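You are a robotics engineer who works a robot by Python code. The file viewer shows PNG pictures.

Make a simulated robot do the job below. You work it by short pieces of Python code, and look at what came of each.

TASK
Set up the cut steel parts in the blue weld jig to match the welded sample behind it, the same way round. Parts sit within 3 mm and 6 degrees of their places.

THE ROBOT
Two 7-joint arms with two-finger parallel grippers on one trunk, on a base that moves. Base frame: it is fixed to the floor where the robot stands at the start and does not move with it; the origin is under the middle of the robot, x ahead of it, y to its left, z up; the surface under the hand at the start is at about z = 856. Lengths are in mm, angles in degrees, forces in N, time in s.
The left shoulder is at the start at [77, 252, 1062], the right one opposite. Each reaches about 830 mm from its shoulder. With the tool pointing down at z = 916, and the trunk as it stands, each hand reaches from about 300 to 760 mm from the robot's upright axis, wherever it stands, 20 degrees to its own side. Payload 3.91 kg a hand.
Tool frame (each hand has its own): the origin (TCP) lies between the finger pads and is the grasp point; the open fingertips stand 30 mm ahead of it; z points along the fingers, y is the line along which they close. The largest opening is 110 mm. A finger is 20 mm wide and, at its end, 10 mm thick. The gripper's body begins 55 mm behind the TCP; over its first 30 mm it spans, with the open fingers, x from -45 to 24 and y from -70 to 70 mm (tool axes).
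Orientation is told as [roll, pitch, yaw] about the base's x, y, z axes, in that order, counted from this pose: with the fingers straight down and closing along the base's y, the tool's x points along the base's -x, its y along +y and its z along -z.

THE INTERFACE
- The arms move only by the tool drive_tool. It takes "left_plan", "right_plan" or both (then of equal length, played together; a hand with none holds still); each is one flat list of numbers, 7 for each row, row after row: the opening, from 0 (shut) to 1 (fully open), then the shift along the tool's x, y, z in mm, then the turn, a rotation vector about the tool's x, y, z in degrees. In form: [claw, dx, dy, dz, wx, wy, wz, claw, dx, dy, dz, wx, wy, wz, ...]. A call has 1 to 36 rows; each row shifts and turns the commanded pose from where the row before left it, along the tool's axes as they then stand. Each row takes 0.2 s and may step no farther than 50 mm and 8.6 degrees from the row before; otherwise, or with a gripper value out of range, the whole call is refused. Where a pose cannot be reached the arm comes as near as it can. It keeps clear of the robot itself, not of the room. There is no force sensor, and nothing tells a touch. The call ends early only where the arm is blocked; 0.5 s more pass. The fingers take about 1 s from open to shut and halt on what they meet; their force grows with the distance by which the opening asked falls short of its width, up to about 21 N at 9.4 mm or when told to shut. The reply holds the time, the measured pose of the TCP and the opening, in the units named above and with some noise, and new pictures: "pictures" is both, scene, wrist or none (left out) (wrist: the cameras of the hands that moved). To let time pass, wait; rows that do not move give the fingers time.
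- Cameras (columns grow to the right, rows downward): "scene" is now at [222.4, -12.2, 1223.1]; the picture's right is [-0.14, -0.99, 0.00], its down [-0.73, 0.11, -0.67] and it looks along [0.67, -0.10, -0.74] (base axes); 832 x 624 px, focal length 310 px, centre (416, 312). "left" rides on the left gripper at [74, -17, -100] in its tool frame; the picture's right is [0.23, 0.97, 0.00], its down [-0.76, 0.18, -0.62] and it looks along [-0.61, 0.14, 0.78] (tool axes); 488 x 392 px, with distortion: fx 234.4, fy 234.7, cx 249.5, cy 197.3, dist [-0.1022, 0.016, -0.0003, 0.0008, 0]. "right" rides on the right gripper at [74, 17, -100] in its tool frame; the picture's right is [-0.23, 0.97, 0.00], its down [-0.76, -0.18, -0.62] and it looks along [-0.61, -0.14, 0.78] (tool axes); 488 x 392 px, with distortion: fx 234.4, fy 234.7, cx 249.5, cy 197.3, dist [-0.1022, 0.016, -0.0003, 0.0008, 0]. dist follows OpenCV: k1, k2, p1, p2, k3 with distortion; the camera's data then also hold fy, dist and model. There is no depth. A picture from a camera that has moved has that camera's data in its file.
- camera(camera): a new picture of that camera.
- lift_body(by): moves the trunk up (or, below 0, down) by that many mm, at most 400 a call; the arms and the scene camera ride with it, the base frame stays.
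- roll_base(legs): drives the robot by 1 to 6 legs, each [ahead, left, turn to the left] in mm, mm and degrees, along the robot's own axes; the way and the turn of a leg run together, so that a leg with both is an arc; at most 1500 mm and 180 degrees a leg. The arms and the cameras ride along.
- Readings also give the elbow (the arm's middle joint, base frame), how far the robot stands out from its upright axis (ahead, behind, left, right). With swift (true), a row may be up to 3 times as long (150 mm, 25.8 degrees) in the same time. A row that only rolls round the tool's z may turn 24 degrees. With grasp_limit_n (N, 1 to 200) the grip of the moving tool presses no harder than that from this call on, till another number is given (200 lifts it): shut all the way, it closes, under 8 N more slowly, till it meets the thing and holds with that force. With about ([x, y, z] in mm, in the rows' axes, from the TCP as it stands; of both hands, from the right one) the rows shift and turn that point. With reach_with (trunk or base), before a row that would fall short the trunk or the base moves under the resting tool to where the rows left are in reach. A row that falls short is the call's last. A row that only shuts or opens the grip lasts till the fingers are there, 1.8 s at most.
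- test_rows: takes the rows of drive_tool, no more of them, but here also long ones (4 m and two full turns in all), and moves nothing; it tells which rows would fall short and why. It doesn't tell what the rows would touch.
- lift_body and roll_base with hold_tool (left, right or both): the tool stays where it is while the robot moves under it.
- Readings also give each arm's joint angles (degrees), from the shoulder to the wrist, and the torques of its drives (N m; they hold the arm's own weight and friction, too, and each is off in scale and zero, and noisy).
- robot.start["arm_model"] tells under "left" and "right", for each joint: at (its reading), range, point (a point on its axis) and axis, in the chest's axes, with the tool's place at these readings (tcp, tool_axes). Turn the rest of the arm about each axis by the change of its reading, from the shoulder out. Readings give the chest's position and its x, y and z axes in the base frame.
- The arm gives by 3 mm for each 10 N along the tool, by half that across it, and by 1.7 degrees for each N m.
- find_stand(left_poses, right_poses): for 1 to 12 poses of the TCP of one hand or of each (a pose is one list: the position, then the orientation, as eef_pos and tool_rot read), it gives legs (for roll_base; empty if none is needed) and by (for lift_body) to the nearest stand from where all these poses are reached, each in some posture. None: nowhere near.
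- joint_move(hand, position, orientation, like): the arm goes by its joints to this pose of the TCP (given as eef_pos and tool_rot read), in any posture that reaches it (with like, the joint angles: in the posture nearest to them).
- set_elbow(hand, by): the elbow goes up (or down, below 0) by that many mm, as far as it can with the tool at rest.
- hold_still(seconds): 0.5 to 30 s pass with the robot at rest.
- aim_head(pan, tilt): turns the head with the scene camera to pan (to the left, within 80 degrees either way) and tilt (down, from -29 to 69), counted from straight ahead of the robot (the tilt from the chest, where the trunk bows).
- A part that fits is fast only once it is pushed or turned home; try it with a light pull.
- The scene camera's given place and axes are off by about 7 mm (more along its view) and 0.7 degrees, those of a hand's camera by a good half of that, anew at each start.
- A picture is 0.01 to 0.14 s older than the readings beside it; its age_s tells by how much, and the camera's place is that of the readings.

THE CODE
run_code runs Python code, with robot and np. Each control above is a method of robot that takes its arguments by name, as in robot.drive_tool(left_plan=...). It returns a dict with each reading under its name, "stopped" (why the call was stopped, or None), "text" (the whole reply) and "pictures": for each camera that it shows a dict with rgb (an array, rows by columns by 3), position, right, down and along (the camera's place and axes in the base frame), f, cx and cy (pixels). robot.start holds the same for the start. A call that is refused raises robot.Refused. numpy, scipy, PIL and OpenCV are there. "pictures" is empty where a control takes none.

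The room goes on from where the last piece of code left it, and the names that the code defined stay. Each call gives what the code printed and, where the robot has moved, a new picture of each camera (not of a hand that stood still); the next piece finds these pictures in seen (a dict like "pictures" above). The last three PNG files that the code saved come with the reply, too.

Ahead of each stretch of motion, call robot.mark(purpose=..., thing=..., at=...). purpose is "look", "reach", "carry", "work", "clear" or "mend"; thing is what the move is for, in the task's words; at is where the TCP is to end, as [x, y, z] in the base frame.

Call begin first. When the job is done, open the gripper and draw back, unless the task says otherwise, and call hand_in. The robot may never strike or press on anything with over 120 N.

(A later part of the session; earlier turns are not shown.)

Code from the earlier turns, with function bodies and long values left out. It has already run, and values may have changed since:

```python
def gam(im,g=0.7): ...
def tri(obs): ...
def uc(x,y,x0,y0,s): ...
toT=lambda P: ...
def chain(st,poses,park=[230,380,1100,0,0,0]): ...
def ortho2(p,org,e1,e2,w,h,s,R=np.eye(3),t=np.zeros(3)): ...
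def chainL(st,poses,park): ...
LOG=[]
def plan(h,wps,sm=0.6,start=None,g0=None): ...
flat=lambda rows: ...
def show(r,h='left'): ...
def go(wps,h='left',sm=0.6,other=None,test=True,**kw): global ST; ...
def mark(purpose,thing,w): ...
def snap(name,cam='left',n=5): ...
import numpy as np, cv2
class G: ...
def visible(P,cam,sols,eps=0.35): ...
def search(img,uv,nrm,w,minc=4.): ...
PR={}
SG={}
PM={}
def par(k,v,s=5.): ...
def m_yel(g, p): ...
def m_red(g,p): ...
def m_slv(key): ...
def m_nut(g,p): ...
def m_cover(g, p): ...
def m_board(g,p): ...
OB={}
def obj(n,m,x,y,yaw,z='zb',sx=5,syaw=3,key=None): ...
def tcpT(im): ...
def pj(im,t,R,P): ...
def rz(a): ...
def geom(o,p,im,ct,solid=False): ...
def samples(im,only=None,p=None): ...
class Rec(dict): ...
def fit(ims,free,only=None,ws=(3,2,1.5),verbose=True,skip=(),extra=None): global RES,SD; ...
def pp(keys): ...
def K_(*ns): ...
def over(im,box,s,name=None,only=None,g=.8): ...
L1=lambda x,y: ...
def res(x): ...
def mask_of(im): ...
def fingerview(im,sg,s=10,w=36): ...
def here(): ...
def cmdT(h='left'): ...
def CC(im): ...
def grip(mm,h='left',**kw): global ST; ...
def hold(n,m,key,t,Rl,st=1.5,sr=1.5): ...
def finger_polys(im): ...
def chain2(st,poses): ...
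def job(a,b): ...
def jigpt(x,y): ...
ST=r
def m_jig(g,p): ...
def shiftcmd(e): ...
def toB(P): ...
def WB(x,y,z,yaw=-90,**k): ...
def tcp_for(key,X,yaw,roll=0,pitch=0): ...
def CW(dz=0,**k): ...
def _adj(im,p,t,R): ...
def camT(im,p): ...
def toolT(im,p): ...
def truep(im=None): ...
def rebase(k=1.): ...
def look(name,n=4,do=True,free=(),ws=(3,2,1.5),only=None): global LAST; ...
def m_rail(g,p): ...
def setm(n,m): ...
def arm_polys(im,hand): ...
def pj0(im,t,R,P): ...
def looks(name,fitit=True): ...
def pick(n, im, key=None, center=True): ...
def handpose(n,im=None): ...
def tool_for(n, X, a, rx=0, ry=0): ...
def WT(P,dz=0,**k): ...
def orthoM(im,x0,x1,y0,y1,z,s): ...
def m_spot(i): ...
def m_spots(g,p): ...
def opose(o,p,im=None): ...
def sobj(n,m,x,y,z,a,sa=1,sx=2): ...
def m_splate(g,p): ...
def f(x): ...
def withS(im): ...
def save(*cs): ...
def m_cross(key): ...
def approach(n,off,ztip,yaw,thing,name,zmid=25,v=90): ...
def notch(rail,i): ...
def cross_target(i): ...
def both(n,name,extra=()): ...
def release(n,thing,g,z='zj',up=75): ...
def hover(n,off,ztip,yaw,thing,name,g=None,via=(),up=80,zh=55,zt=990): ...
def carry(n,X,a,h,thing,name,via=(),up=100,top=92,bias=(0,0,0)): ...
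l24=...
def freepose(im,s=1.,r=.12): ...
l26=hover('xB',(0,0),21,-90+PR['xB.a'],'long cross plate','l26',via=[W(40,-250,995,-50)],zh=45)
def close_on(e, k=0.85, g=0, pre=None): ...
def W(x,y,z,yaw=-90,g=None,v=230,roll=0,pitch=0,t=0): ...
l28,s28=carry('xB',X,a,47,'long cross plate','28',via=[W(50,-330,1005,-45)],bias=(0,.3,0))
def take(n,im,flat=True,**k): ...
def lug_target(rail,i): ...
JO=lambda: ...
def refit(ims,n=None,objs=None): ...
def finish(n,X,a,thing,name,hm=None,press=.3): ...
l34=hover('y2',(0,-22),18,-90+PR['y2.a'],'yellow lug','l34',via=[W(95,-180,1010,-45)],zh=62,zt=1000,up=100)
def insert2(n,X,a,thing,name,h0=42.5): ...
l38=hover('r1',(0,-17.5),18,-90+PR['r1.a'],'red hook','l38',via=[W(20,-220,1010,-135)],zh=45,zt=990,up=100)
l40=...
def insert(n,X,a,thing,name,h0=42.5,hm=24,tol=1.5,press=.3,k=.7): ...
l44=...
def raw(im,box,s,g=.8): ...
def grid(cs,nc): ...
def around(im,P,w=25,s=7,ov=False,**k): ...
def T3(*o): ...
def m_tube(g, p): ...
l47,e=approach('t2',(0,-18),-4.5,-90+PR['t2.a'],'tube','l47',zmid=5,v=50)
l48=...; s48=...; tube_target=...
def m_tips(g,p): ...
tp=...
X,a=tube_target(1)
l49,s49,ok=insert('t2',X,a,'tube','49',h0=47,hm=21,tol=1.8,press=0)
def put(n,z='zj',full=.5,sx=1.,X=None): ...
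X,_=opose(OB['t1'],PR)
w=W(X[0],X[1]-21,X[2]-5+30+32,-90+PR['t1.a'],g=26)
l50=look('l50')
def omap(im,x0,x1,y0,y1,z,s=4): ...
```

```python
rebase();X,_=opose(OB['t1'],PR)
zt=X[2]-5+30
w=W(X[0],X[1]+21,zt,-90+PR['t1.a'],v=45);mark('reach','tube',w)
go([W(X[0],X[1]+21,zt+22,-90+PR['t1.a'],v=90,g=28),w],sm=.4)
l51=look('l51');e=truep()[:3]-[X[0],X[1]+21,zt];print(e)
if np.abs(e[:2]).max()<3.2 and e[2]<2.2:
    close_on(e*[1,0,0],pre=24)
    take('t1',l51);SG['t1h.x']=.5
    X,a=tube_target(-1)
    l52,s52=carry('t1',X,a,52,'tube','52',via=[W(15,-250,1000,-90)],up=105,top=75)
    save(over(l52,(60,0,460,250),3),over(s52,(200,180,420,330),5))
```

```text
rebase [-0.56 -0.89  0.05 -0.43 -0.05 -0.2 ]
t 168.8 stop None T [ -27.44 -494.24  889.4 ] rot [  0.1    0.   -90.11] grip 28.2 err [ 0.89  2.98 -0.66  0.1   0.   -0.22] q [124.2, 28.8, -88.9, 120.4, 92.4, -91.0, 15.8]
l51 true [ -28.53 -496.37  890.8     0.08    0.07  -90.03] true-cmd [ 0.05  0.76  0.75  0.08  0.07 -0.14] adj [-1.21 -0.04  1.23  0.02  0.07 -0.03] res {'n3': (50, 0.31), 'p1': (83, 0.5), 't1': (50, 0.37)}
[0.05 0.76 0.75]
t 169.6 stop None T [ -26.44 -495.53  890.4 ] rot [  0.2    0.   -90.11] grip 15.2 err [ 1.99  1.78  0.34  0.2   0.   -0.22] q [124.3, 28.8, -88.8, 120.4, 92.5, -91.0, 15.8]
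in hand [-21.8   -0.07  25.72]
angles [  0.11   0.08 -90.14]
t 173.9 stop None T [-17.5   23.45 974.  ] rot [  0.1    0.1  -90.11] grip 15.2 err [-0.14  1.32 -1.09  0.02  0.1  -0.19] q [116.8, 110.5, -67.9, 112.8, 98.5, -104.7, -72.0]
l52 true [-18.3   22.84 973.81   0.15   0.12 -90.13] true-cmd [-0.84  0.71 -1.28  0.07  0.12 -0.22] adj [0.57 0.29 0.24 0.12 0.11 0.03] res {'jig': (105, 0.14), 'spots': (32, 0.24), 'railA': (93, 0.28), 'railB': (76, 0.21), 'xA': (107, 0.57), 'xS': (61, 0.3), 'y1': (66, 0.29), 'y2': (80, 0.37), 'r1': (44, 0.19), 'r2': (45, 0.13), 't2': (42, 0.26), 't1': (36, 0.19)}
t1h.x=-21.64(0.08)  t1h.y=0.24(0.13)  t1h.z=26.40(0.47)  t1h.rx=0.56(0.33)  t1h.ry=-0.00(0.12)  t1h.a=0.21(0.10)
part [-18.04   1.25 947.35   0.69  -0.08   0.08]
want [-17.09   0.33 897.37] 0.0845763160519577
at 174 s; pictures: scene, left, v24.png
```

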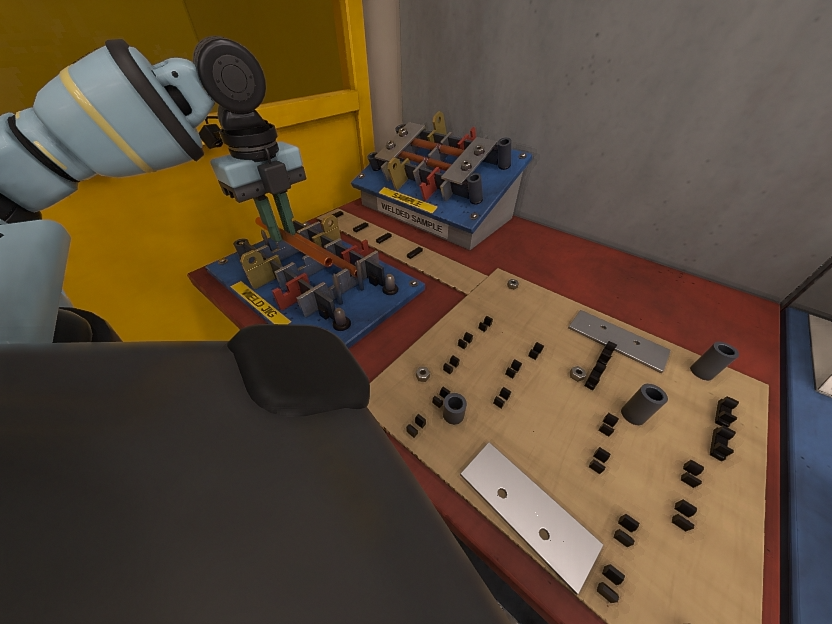

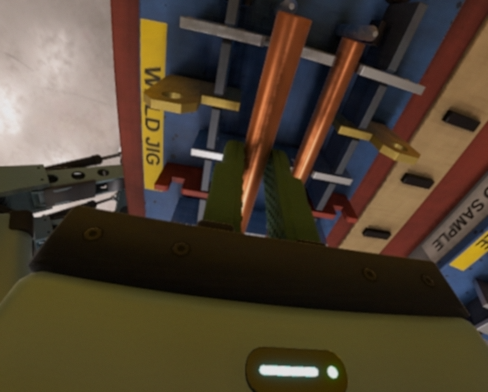

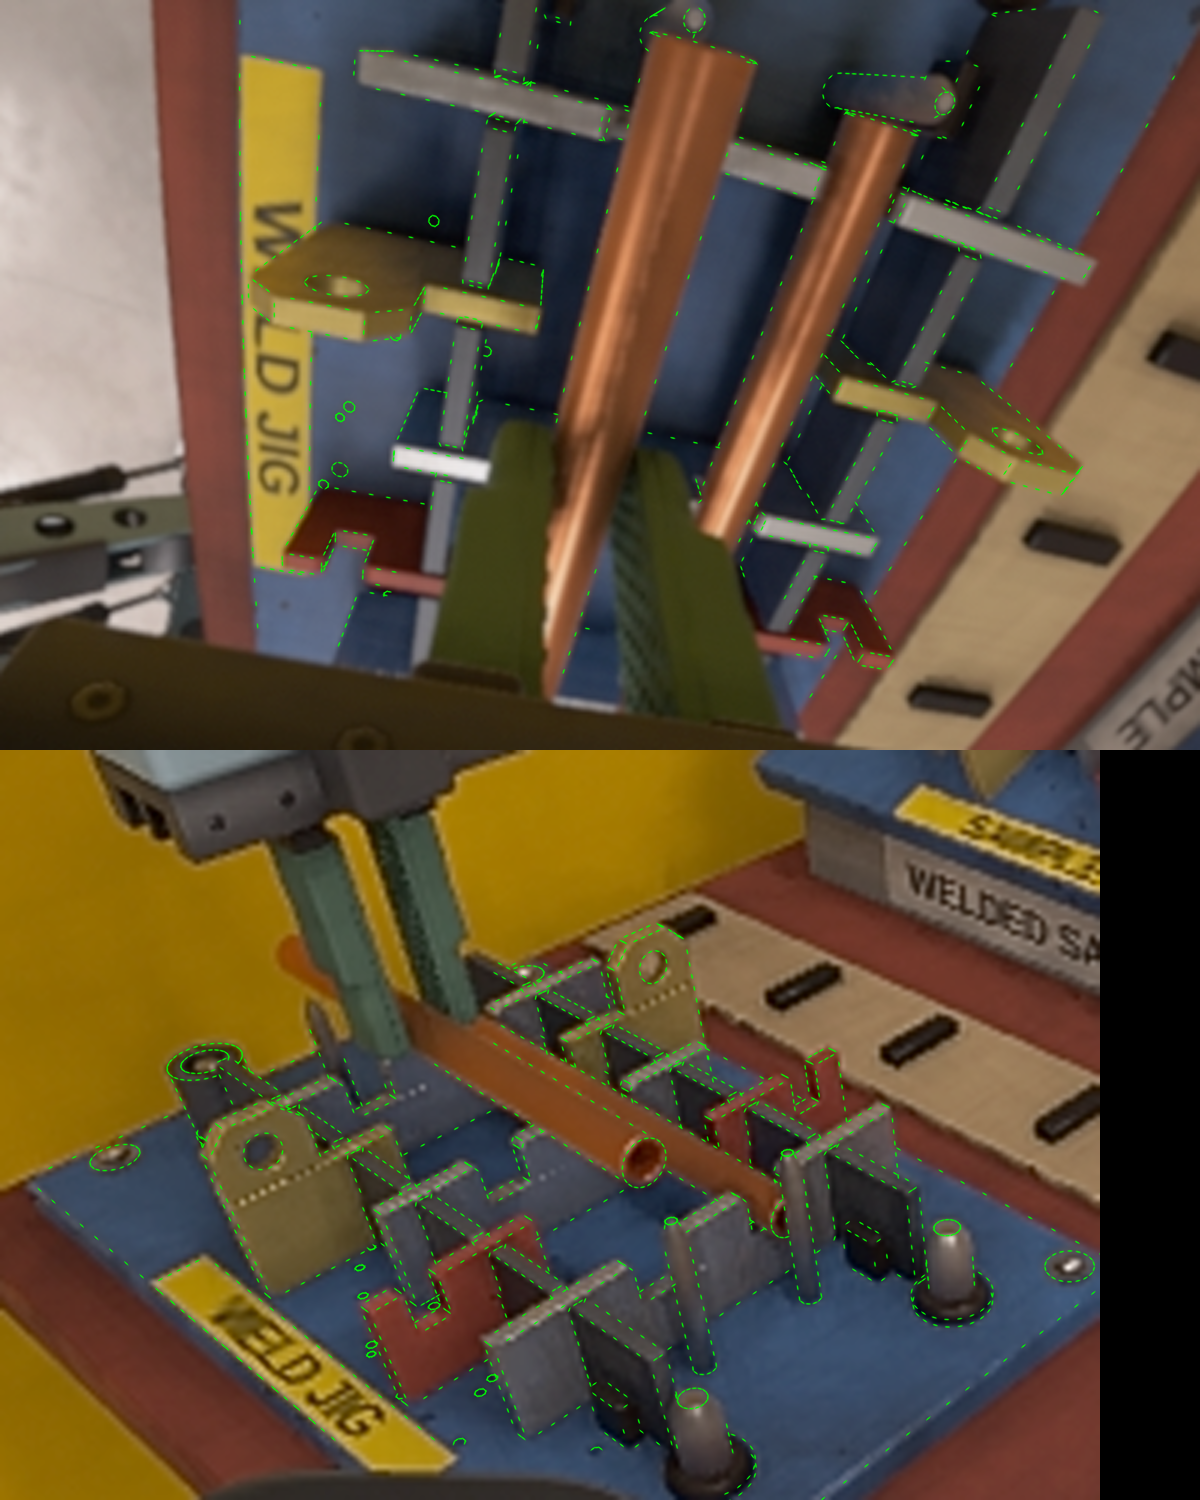

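```python
refit([l52,s52,l48,l49],'t1');X,a=tube_target(-1);print(X,a,handpose('t1'));pp(K_('t2j'));pp(K_('y1j','y2j'))
l53,s53,ok=insert('t1',X,a,'tube','53',h0=45,hm=21,tol=1.8,press=0);print(ok)
save(over(l53,(60,0,460,250),3),over(s53,(230,195,390,315),6))
```

```text
[-16.85   0.33 897.37] 0.0845763160519577 [-18.01   1.28 947.46   0.73  -0.09   0.08]
t2j.x=31.80(0.29)  t2j.y=1.16(0.12)  t2j.a=0.53(0.20)  t2j.z=32.03(0.55)  t2j.rx=1.09(0.38)  t2j.ry=-0.00(0.01)
y1j.x=61.30(0.28)  y1j.y=43.23(0.12)  y1j.a=90.36(0.11)  y1j.z=0.01(0.20)  y1j.rx=-0.18(0.30)  y1j.ry=0.01(0.12)  y2j.x=-48.43(0.22)  y2j.y=41.69(0.10)  y2j.a=-90.03(0.13)  y2j.z=-0.08(0.18)  y2j.rx=-0.36(0.25)  y2j.ry=0.09(0.11)
rebase [-0.83  0.74 -1.15  0.09  0.09 -0.24]
t 175.8 stop None T [-17.25  22.83 945.4 ] rot [  0.1   -0.6  -90.11] grip 15.2 err [0.17 0.31 0.82 0.02 0.04 0.04] q [110.2, 112.6, -68.2, 113.8, 99.1, -97.3, -73.0]
l53a true [-17.74  22.74 946.1    0.13  -0.49 -90.14] true-cmd [-0.3   0.21  1.52  0.05  0.15  0.01] adj [-0.45  0.25  1.17  0.03  0.05  0.05] res {'jig': (94, 0.21), 'spots': (27, 0.11), 'railA': (84, 0.33), 'railB': (67, 0.23), 'xA': (119, 0.32), 'xS': (50, 0.26), 'y1': (64, 0.26), 'y2': (86, 0.3), 'r1': (44, 0.18), 'r2': (41, 0.18), 't2': (45, 0.21), 't1': (37, 0.18)}
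t1h.x=-21.64(0.07)  t1h.y=0.13(0.14)  t1h.z=26.15(0.47)  t1h.rx=-0.21(0.33)  t1h.ry=-0.00(0.12)  t1h.a=0.02(0.10)
part [-17.6    0.88 920.13  -0.7   -0.05  -0.13]
mid error [-0.75  0.55  1.76] -0.2100902843473591
rebase [-0.3   0.21  1.52  0.05  0.15  0.01]
t 177.3 stop None T [-16.09  22.23 924.2 ] rot [ -0.1   -0.1  -89.61] grip 15.2 err [ 1.16  0.29  0.6  -0.18 -0.31  0.32] q [108.7, 112.7, -71.1, 114.6, 97.5, -93.5, -72.4]
l53b true [-16.63  21.72 924.47  -0.17   0.02 -89.68] true-cmd [ 0.64 -0.31  0.87 -0.26 -0.19  0.26] adj [ 0.13  0.69  0.81  0.02  0.05 -0.07] res {'jig': (85, 0.21), 'railA': (73, 0.39), 'railB': (60, 0.21), 'xA': (127, 0.33), 'xS': (55, 0.25), 'y1': (62, 0.31), 'y2': (80, 0.38), 't2': (40, 0.22), 't1': (38, 0.15)}
t1h.x=-21.64(0.08)  t1h.y=0.27(0.15)  t1h.z=26.33(0.50)  t1h.rx=0.87(0.42)  t1h.ry=-0.00(0.12)  t1h.a=0.15(0.12)
part [-16.32   0.09 898.13   0.89   0.25   0.47]
end error [ 0.53 -0.24  0.76] 0.38605610750985875 [1.07, 4.14, 7.94, -0.89, 0.03, -0.01, -0.03]
True
at 177 s; pictures: scene, left, v25.png
```

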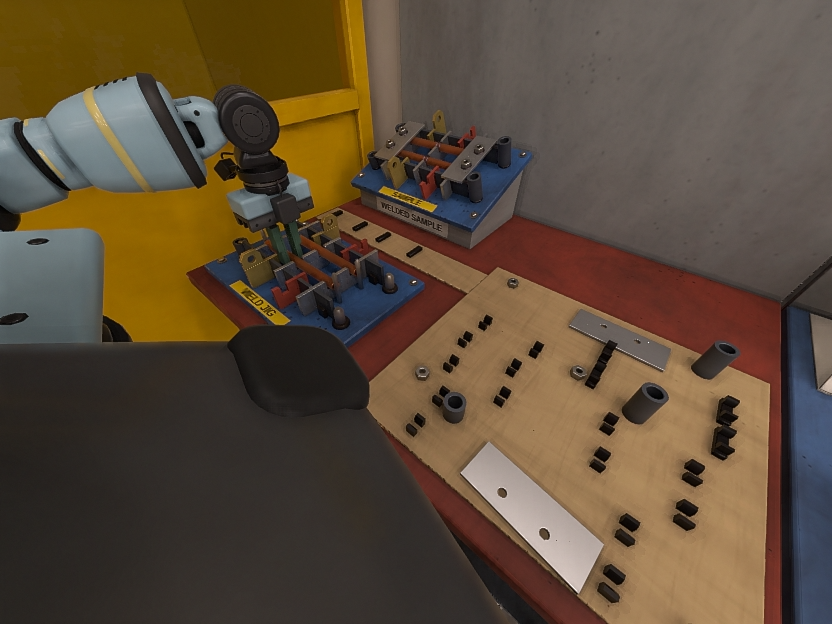

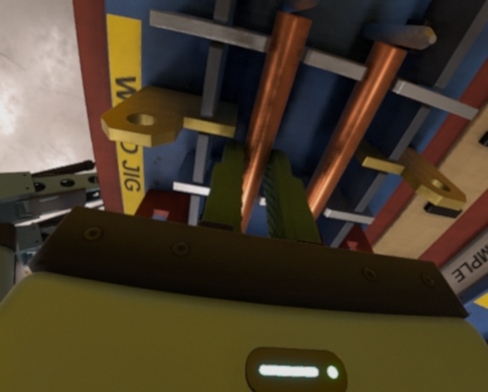

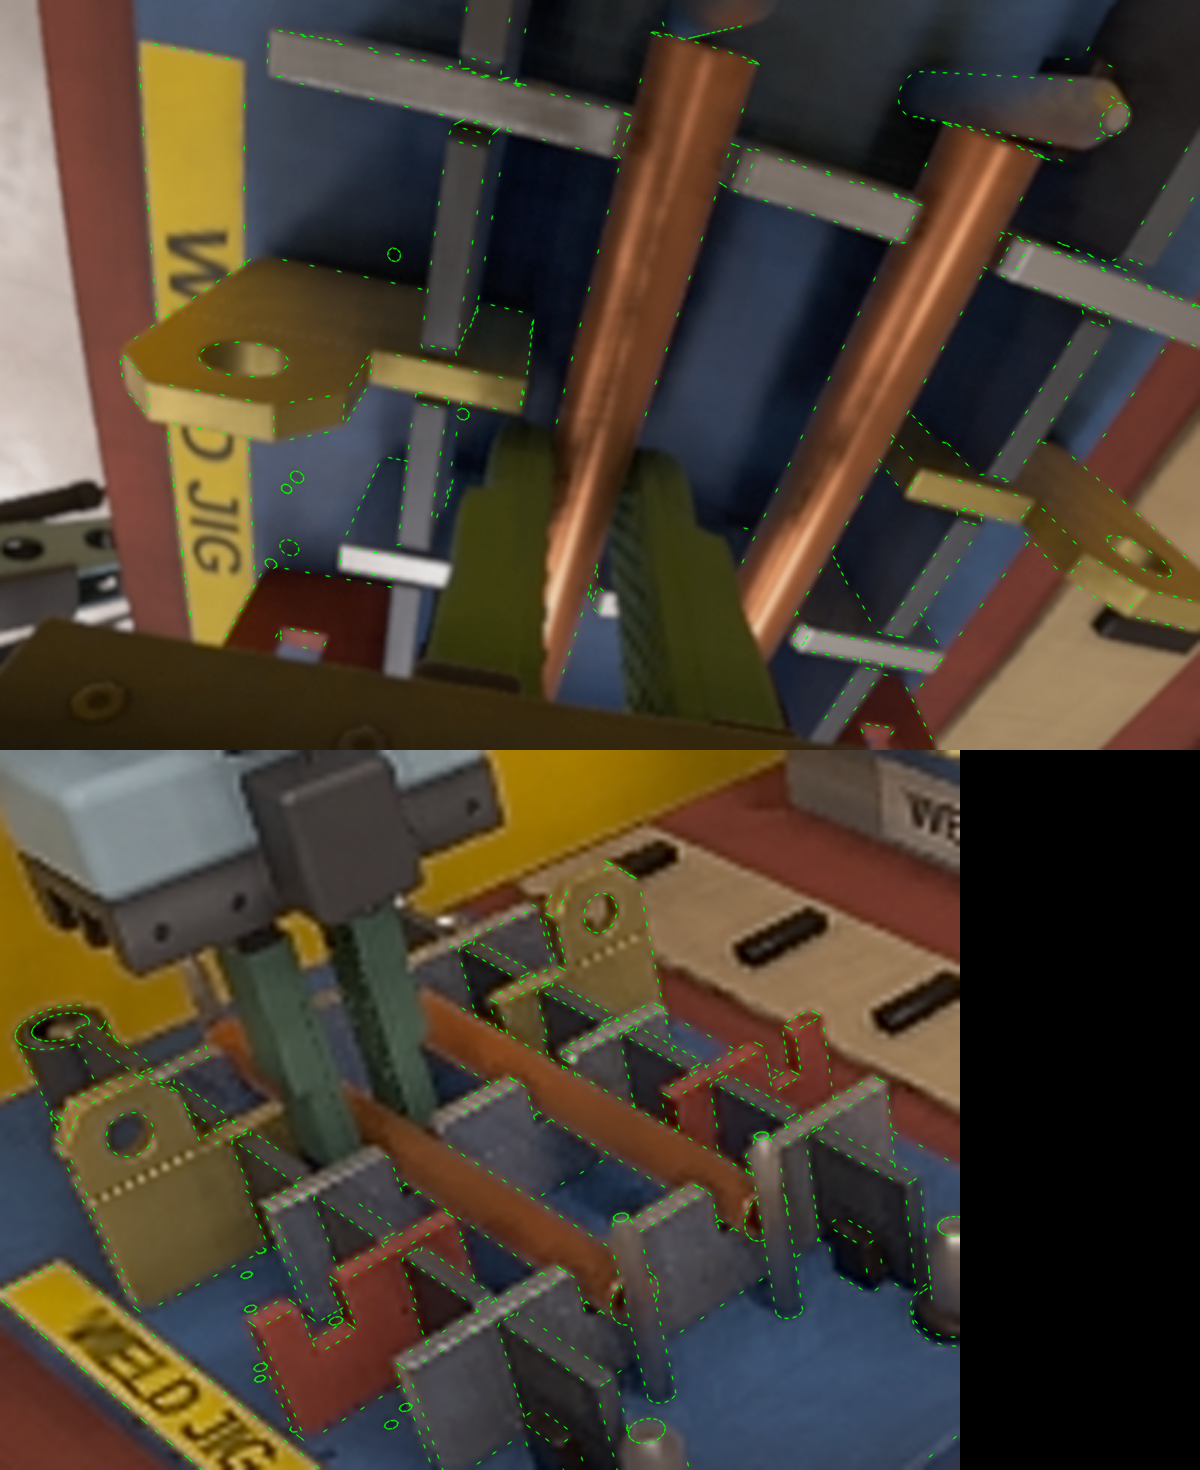

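```python
release('t1','tube',23,up=85)
l54=hover('p1',(8,0),.7,-90+PR['p1.a'],'cover plate','l54',g=66,via=[W(-10,-250,1000,-92,g=40)],zh=26,zt=965,up=85)
s54=looks('s54');pp(['pt','pa','pb','phr','ph'])
save(over(l54,(60,0,460,250),3))
```

```text
t 178.0 stop None T [-16.56  22.67 922.4 ] rot [ -0.2   -0.1  -89.61] grip 23.3 err [ 0.66  0.69 -1.2  -0.28 -0.31  0.32] q [108.7, 112.7, -71.2, 114.7, 97.5, -93.4, -72.3]
t 182.0 stop None T [ -89.48 -477.78  915.3 ] rot [  0.1   -0.3  -96.31] grip 66.1 err [ 0.92  1.14  2.13  0.1  -0.3   0.09] q [123.0, 28.3, -81.2, 132.0, 96.2, -96.2, 22.0]
l54 true [ -90.92 -478.57  915.92    0.22   -0.21  -96.41] true-cmd [-0.43  0.26  2.75  0.22 -0.21 -0.01] adj [ 0.41 -0.05  0.5   0.05  0.09 -0.04] res {'s3': (68, 0.15), 'p1': (115, 0.13)}
p1.x=-98.50(0.12)  p1.y=-477.51(0.31)  p1.a=-6.61(0.11)
pt=4.85(0.00)  pa=16.98(0.00)  pb=33.10(0.00)  phr=4.23(0.00)  ph=24.01(0.00)
at 182 s; pictures: scene, left, v26.png
```

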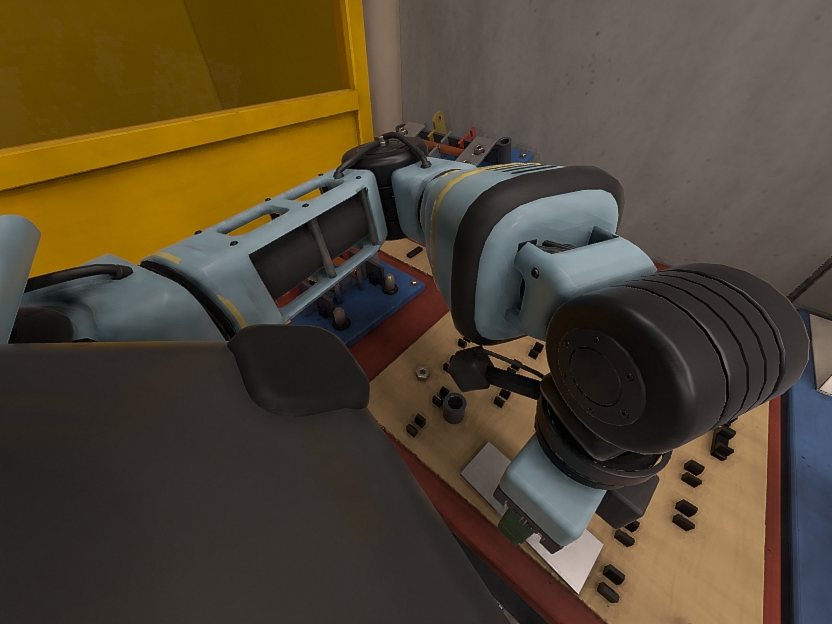

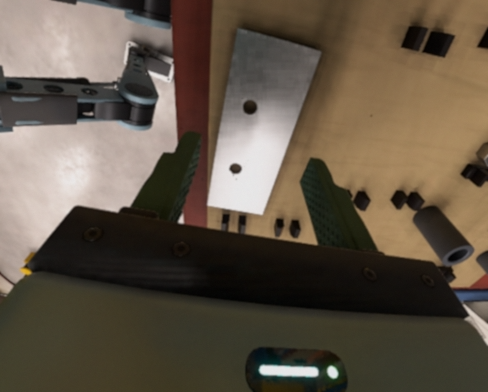

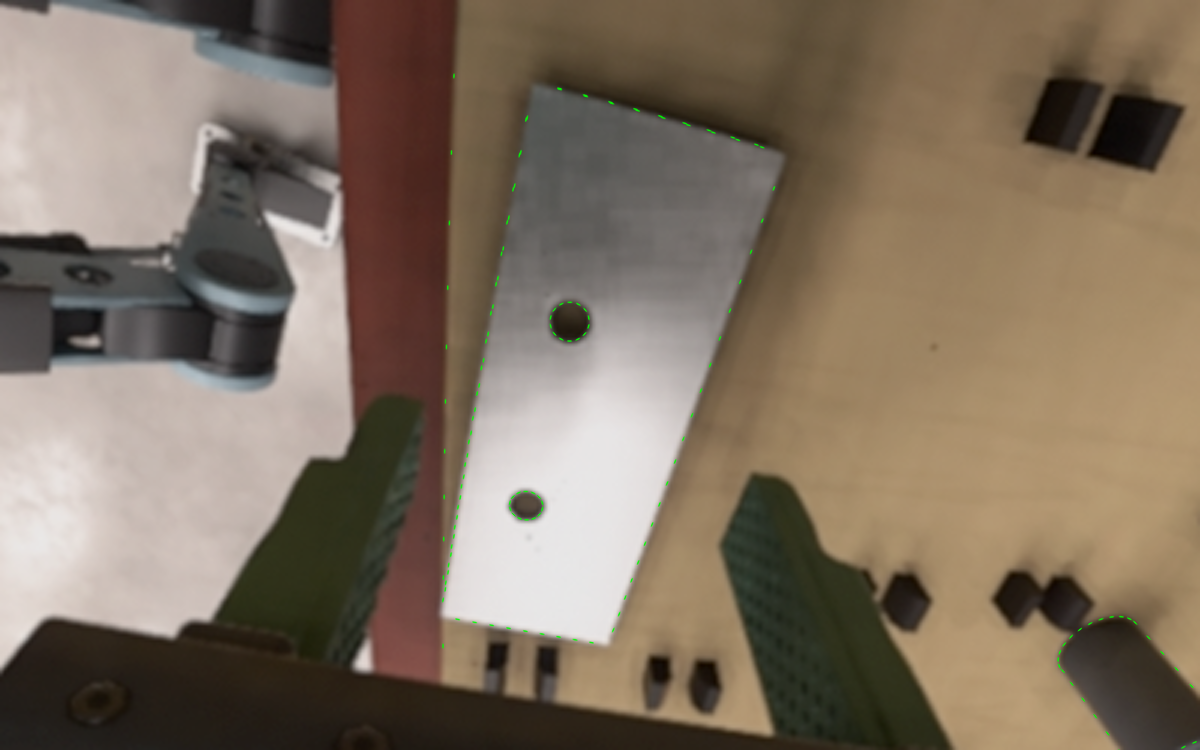

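```python
def descend(n,off,ztip,yaw,thing,name,g=None,v=40):
    X,R=opose(OB[n],PR);Q=X+R@[off[0],off[1],0];Q[2]+=ztip+30;rebase()
    w=W(*Q,yaw,v=v,g=g);mark('reach',thing,w)
    go([W(Q[0],Q[1],Q[2]+.55*(cmdT()[2]-Q[2]),yaw,v=60,g=g),w],sm=.4)
    im=look(name);e=truep()[:3]-Q;print('grasp error',e,ST['left_joint torques'],LOG[-2]['left_joint torques']);return im,e
l55,e=descend('p1',(8,0),.7,-90+PR['p1.a'],'cover plate','l55',g=62)
save(over(l55,(140,20,380,220),4))
```

```text
rebase [-0.43  0.26  2.75  0.22 -0.21 -0.01]
t 183.6 stop None T [ -86.43 -477.33  886.  ] rot [ -0.2    0.1  -96.31] grip 62.1 err [ 4.01  1.44 -1.17 -0.2   0.1   0.3 ] q [119.9, 28.7, -84.1, 131.9, 91.6, -94.9, 21.2]
l55 true [ -88.57 -478.25  887.3    -0.2     0.13  -96.39] true-cmd [ 1.98  0.19  0.12 -0.2   0.13  0.21] adj [-1.16  0.58  0.56  0.05  0.03 -0.05] res {'s3': (41, 0.2), 'p1': (104, 0.23)}
grasp error [1.98 0.19 0.12] [15.26, 0.53, 7.27, 0.33, 0.0, 0.0, 0.01] [14.81, 0.41, 7.56, -0.53, 0.05, -0.02, -0.02]
at 184 s; pictures: scene, left, v27.png
```

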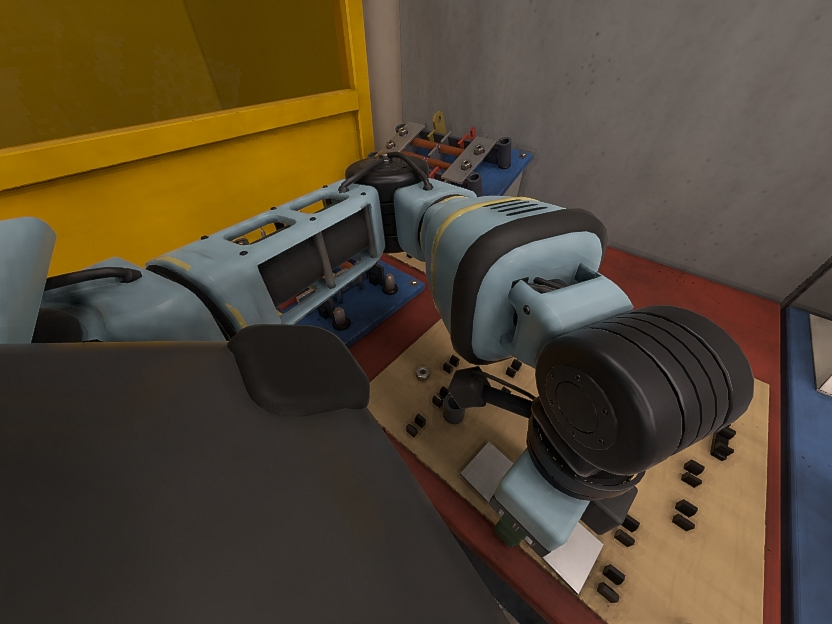

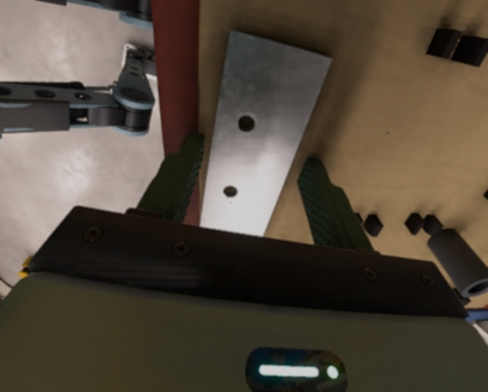

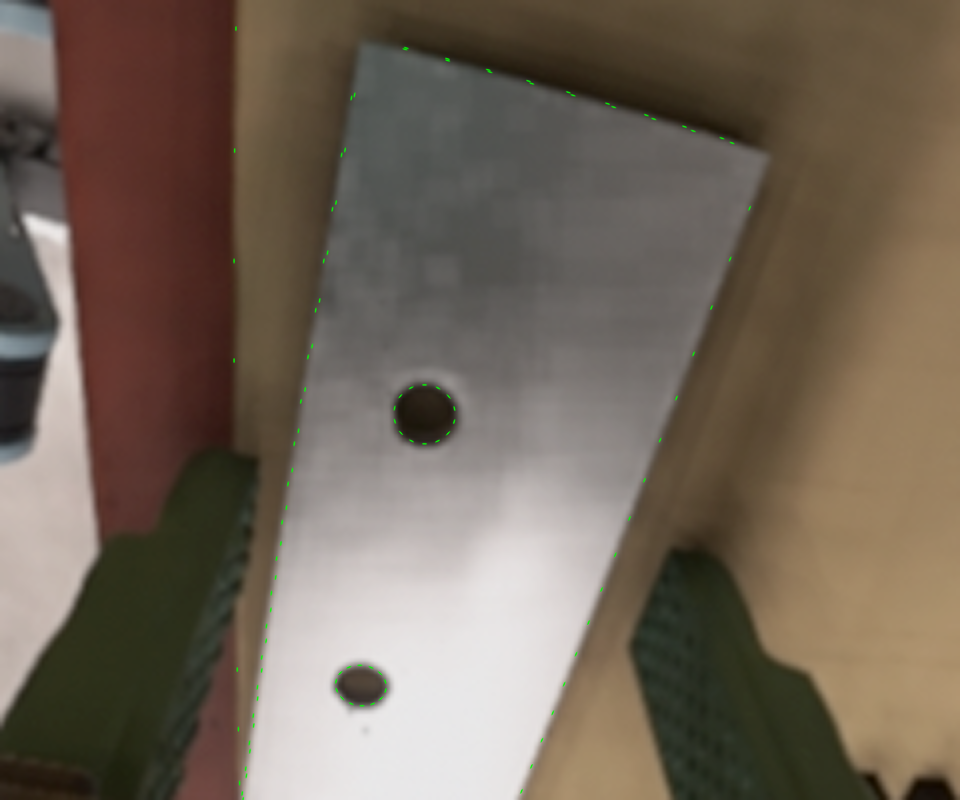

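```python
close_on(e*[1,0,0],pre=57)
if 46<ST['left_grip_width']<51:
    take('p1',l55,flat=False,y=-7.8)
    def cover_target(sg): return np.r_[jigpt(0,sg*PR['qy']),PR['zj']+40],PR['jig.a']-sg*90
    X,a=cover_target(-1)
    l56,s56=carry('p1',X,a,33,'cover plate','56',via=[W(-20,-300,995,-48)],up=95,top=55,bias=(1,.5,-1.5))
    save(over(l56,(60,0,460,250),3),over(s56,(240,190,460,340),5))
```

```text
t 184.2 stop None T [ -89.28 -477.8   887.9 ] rot [ -0.2    0.1  -96.31] grip 59.3 err [ 2.89  0.88  0.73 -0.2   0.1   0.3 ] q [120.0, 28.5, -84.0, 131.9, 91.8, -95.0, 21.4]
t 185.2 stop None T [ -89.28 -477.8   887.9 ] rot [ -0.3    0.1  -96.31] grip 49.7 err [ 2.89  0.88  0.73 -0.3   0.1   0.3 ] q [120.0, 28.5, -84.0, 131.9, 91.8, -95.0, 21.4]
in hand [-0.45 -9.84 30.86]
angles [  0.13  -0.2  -89.79]
t 189.3 stop None T [  6.29 -95.76 972.4 ] rot [-0.4   0.4   0.39] grip 49.7 err [ 1.03  1.47  0.82 -0.2   0.4   0.31] q [123.8, 96.5, -71.6, 123.0, 101.4, -106.7, 42.8]
l56 true [  7.11 -96.75 971.9   -0.31   0.47   0.32] true-cmd [ 1.97  0.39  0.31 -0.11  0.47  0.24] adj [ 0.2   0.49  0.17 -0.04  0.09  0.04] res {'jig': (149, 0.33), 'n1': (38, 0.26), 'spots': (77, 0.2), 'railA': (48, 0.2), 'railB': (60, 0.33), 'xA': (87, 0.53), 'xS': (81, 0.5), 'y1': (36, 0.3), 'y2': (55, 0.25), 'r1': (65, 0.3), 't2': (42, 0.26), 't1': (55, 0.26), 'p1': (88, 0.3)}
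p1h.x=0.20(0.07)  p1h.y=-7.78(0.06)  p1h.z=31.71(0.16)  p1h.rx=-0.01(0.21)  p1h.ry=-0.38(0.44)  p1h.a=-0.08(0.08)
part [   6.7  -104.7   940.23    0.46   -0.27   90.24]
want [   6.61 -104.55  906.25] 90.08457631605195
at 189 s; pictures: scene, left, v28.png
```

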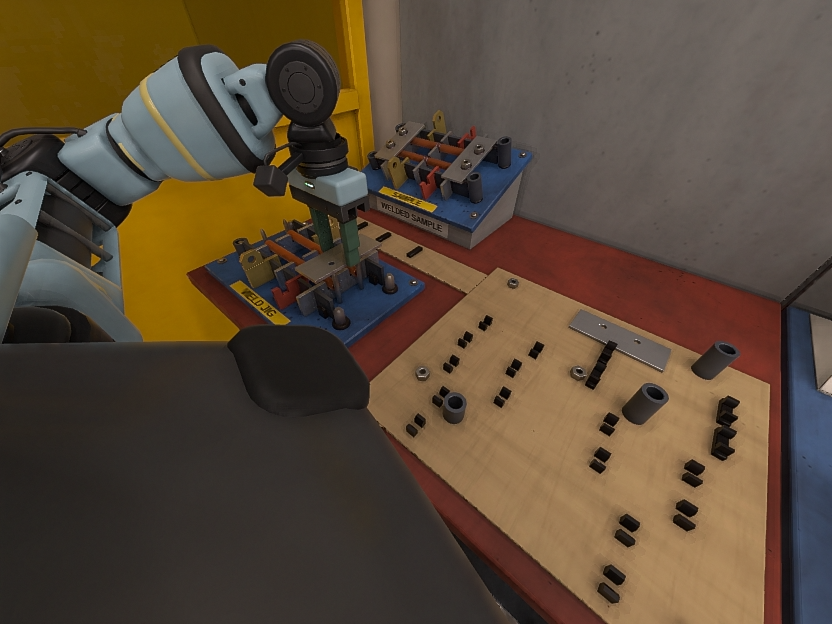

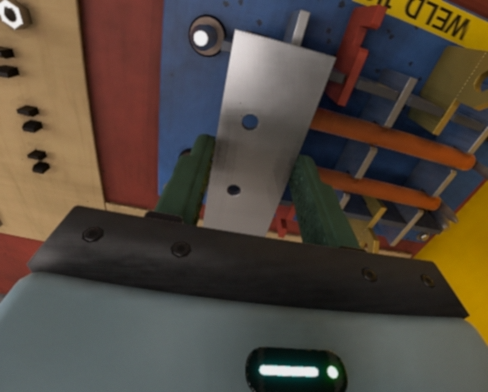

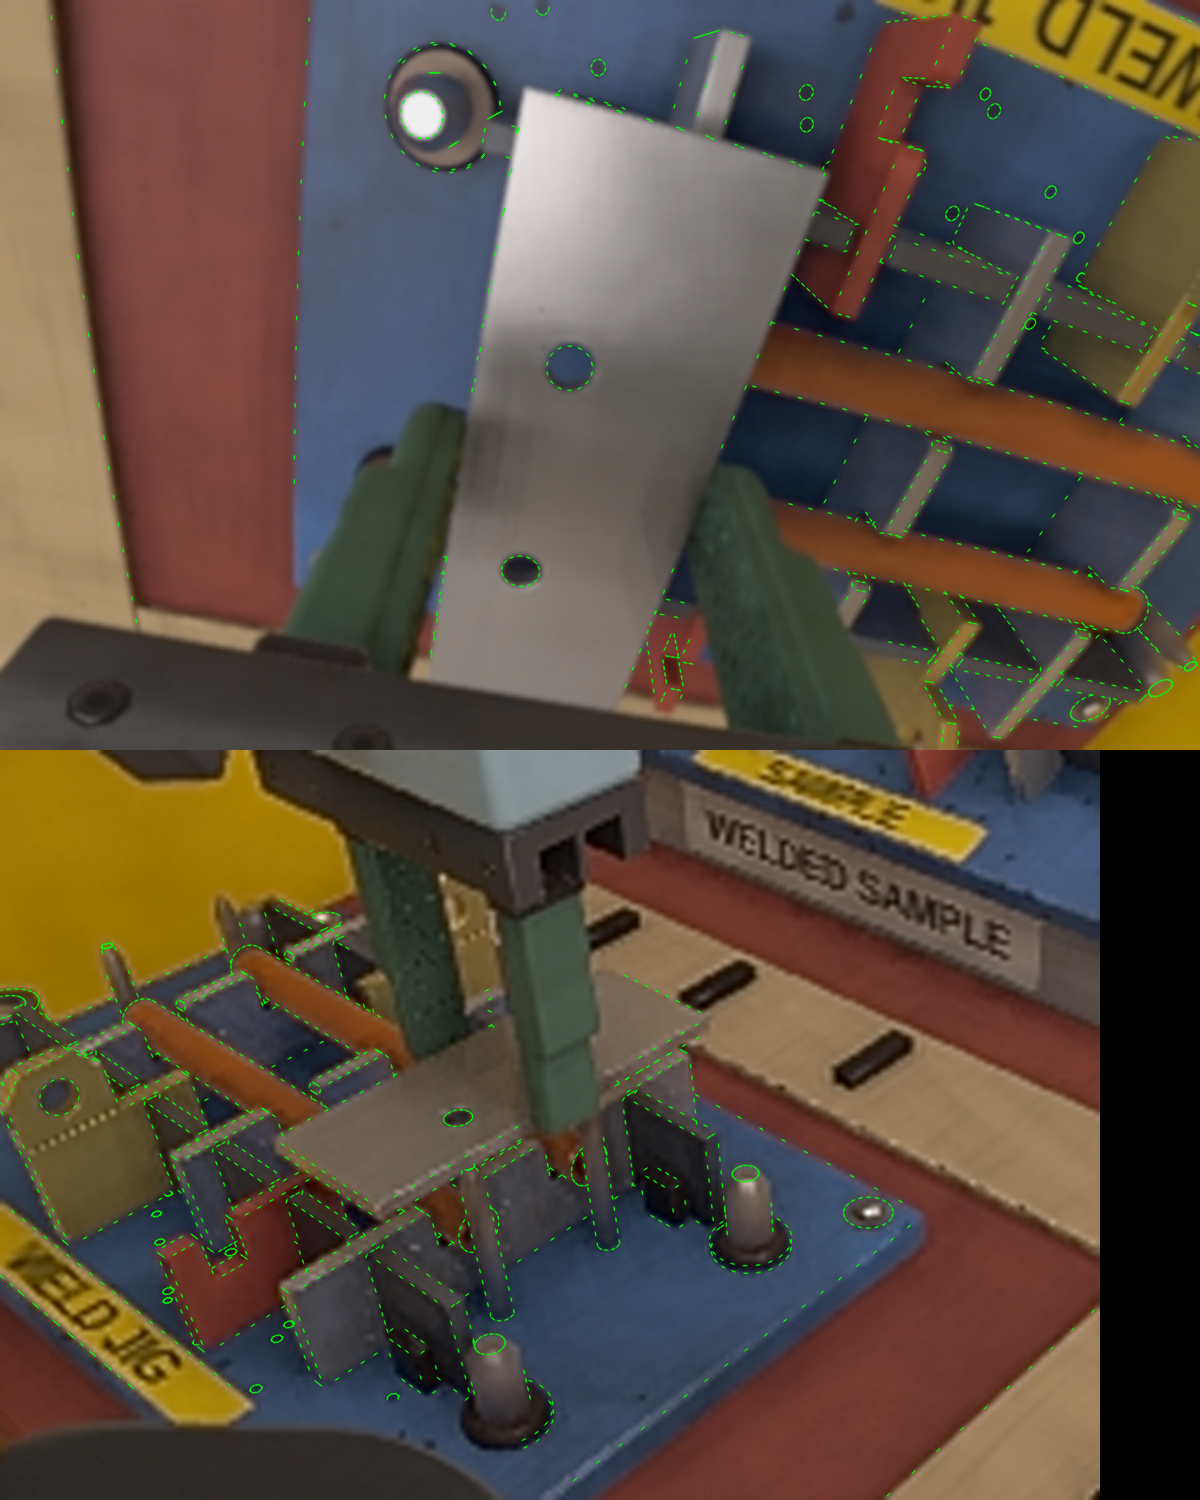

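```python
l57,s57,ok=insert('p1',X,a,'cover plate','57',h0=27,hm=16.5,tol=1.6,press=0);print(ok)
save(over(l57,(140,20,380,220),4),over(s57,(260,210,420,340),6))
```

```text
rebase [ 1.97  0.39  0.31 -0.11  0.47  0.24]
t 191.1 stop None T [  5.69 -95.81 953.4 ] rot [-0.4  -0.1   0.29] grip 49.7 err [-1.19  0.59 -0.99  0.18 -0.11  0.12] q [121.8, 97.8, -73.2, 124.0, 99.5, -102.9, 41.8]
l57a true [  7.89 -96.1  953.66  -0.61  -0.06   0.11] true-cmd [ 1.08  0.4  -0.73 -0.04 -0.07 -0.06] adj [ 1.43  1.32  0.56 -0.19  0.04 -0.16] res {'jig': (124, 0.26), 'spots': (68, 0.25), 'railA': (52, 0.21), 'railB': (51, 0.29), 'xA': (69, 0.32), 'xS': (82, 0.4), 'y2': (32, 0.41), 'r1': (56, 0.38), 'tips': (32, 0.68), 't2': (38, 0.3), 't1': (49, 0.28), 'p1': (88, 0.34)}
p1h.x=0.28(0.07)  p1h.y=-7.76(0.06)  p1h.z=31.77(0.16)  p1h.rx=0.01(0.22)  p1h.ry=-0.57(0.46)  p1h.a=-0.09(0.08)
part [   7.67 -104.19  921.95   -0.05   -0.15   90.02]
mid error [ 1.06  0.36 -0.8 ] -0.06527056211095328
rebase [ 1.08  0.41 -0.75 -0.04 -0.07 -0.06]
t 192.2 stop None T [  7.54 -96.47 937.2 ] rot [-0.2  -0.3   0.39] grip 49.7 err [ 0.38 -0.19 -0.72  0.57 -0.29  0.22] q [120.1, 98.7, -74.6, 125.0, 97.9, -100.0, 41.7]
l57b true [  7.34 -96.42 938.3   -0.44  -0.28   0.25] true-cmd [ 0.17 -0.16  0.39  0.33 -0.27  0.08] adj [ 1.34 -0.18  0.12 -0.1   0.02  0.01] res {'jig': (119, 0.27), 'spots': (73, 0.25), 'railA': (54, 0.25), 'railB': (43, 0.36), 'xA': (49, 0.35), 'xS': (79, 0.46), 'r1': (59, 0.42), 'tips': (28, 0.92), 't2': (37, 0.26), 't1': (45, 0.18), 'p1': (78, 0.29)}
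p1h.x=0.27(0.07)  p1h.y=-7.80(0.06)  p1h.z=31.68(0.21)  p1h.rx=0.08(0.24)  p1h.ry=-0.84(0.48)  p1h.a=-0.10(0.08)
part [   7.26 -104.46  906.68   -0.19   -0.6    90.15]
end error [0.65 0.09 0.42] 0.06743420252092847 [5.05, 1.09, 7.41, -0.67, -0.01, -0.08, -0.04]
True
at 192 s; pictures: scene, left, v29.png
```

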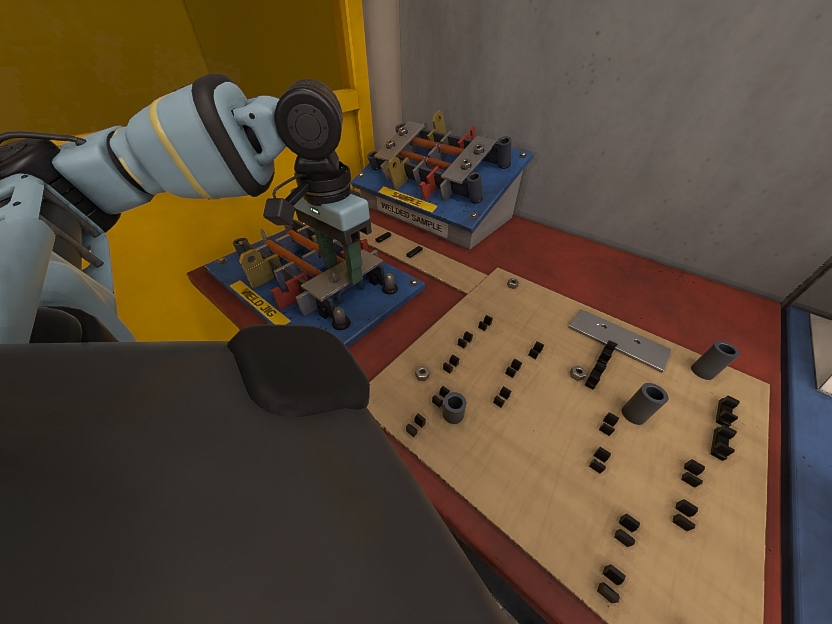

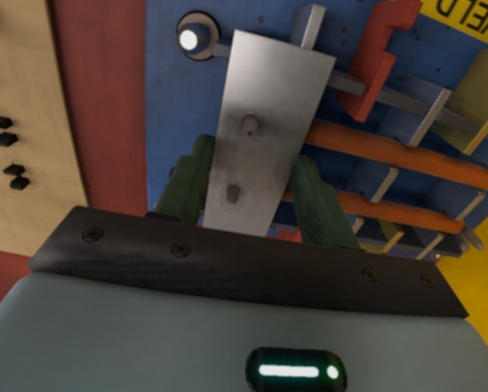

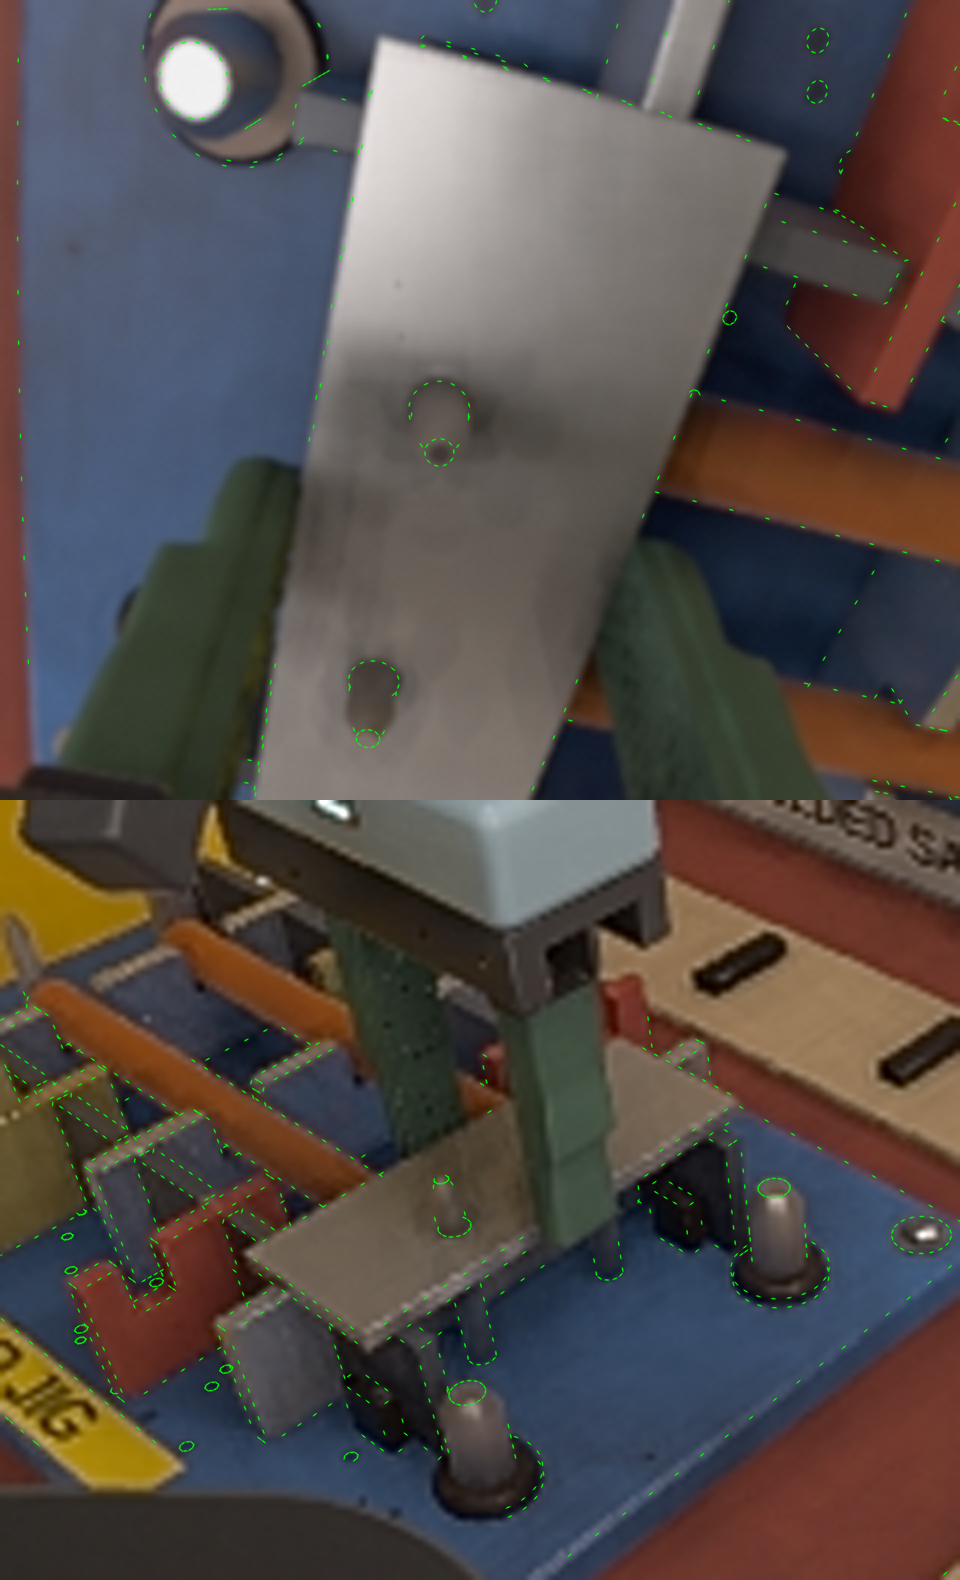

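```python
pp(K_('p2','n3','n4','n2','n1'))
save(np.hstack([omap(l38,80,260,-560,-410,PR['zb']+6,4),omap(s57,80,260,-560,-410,PR['zb']+6,4)]),np.hstack([omap(l26,80,260,-560,-410,PR['zb']+6,4),omap(l34,80,260,-560,-410,PR['zb']+6,4)]))
```

```text
n1.x=-35.95(0.00)  n1.y=-298.67(0.00)  n1.a=4.33(0.00)  n2.x=-91.74(0.00)  n2.y=-620.86(0.00)  n2.a=-24.30(0.00)  n3.x=102.27(0.00)  n3.y=-460.19(0.00)  n3.a=-33.97(0.00)  n4.x=221.87(0.00)  n4.y=-299.34(0.00)  n4.a=-10.65(0.00)  p2.x=216.47(0.00)  p2.y=-483.21(0.00)  p2.a=179.58(0.00)
at 192 s; pictures: v30.png
```

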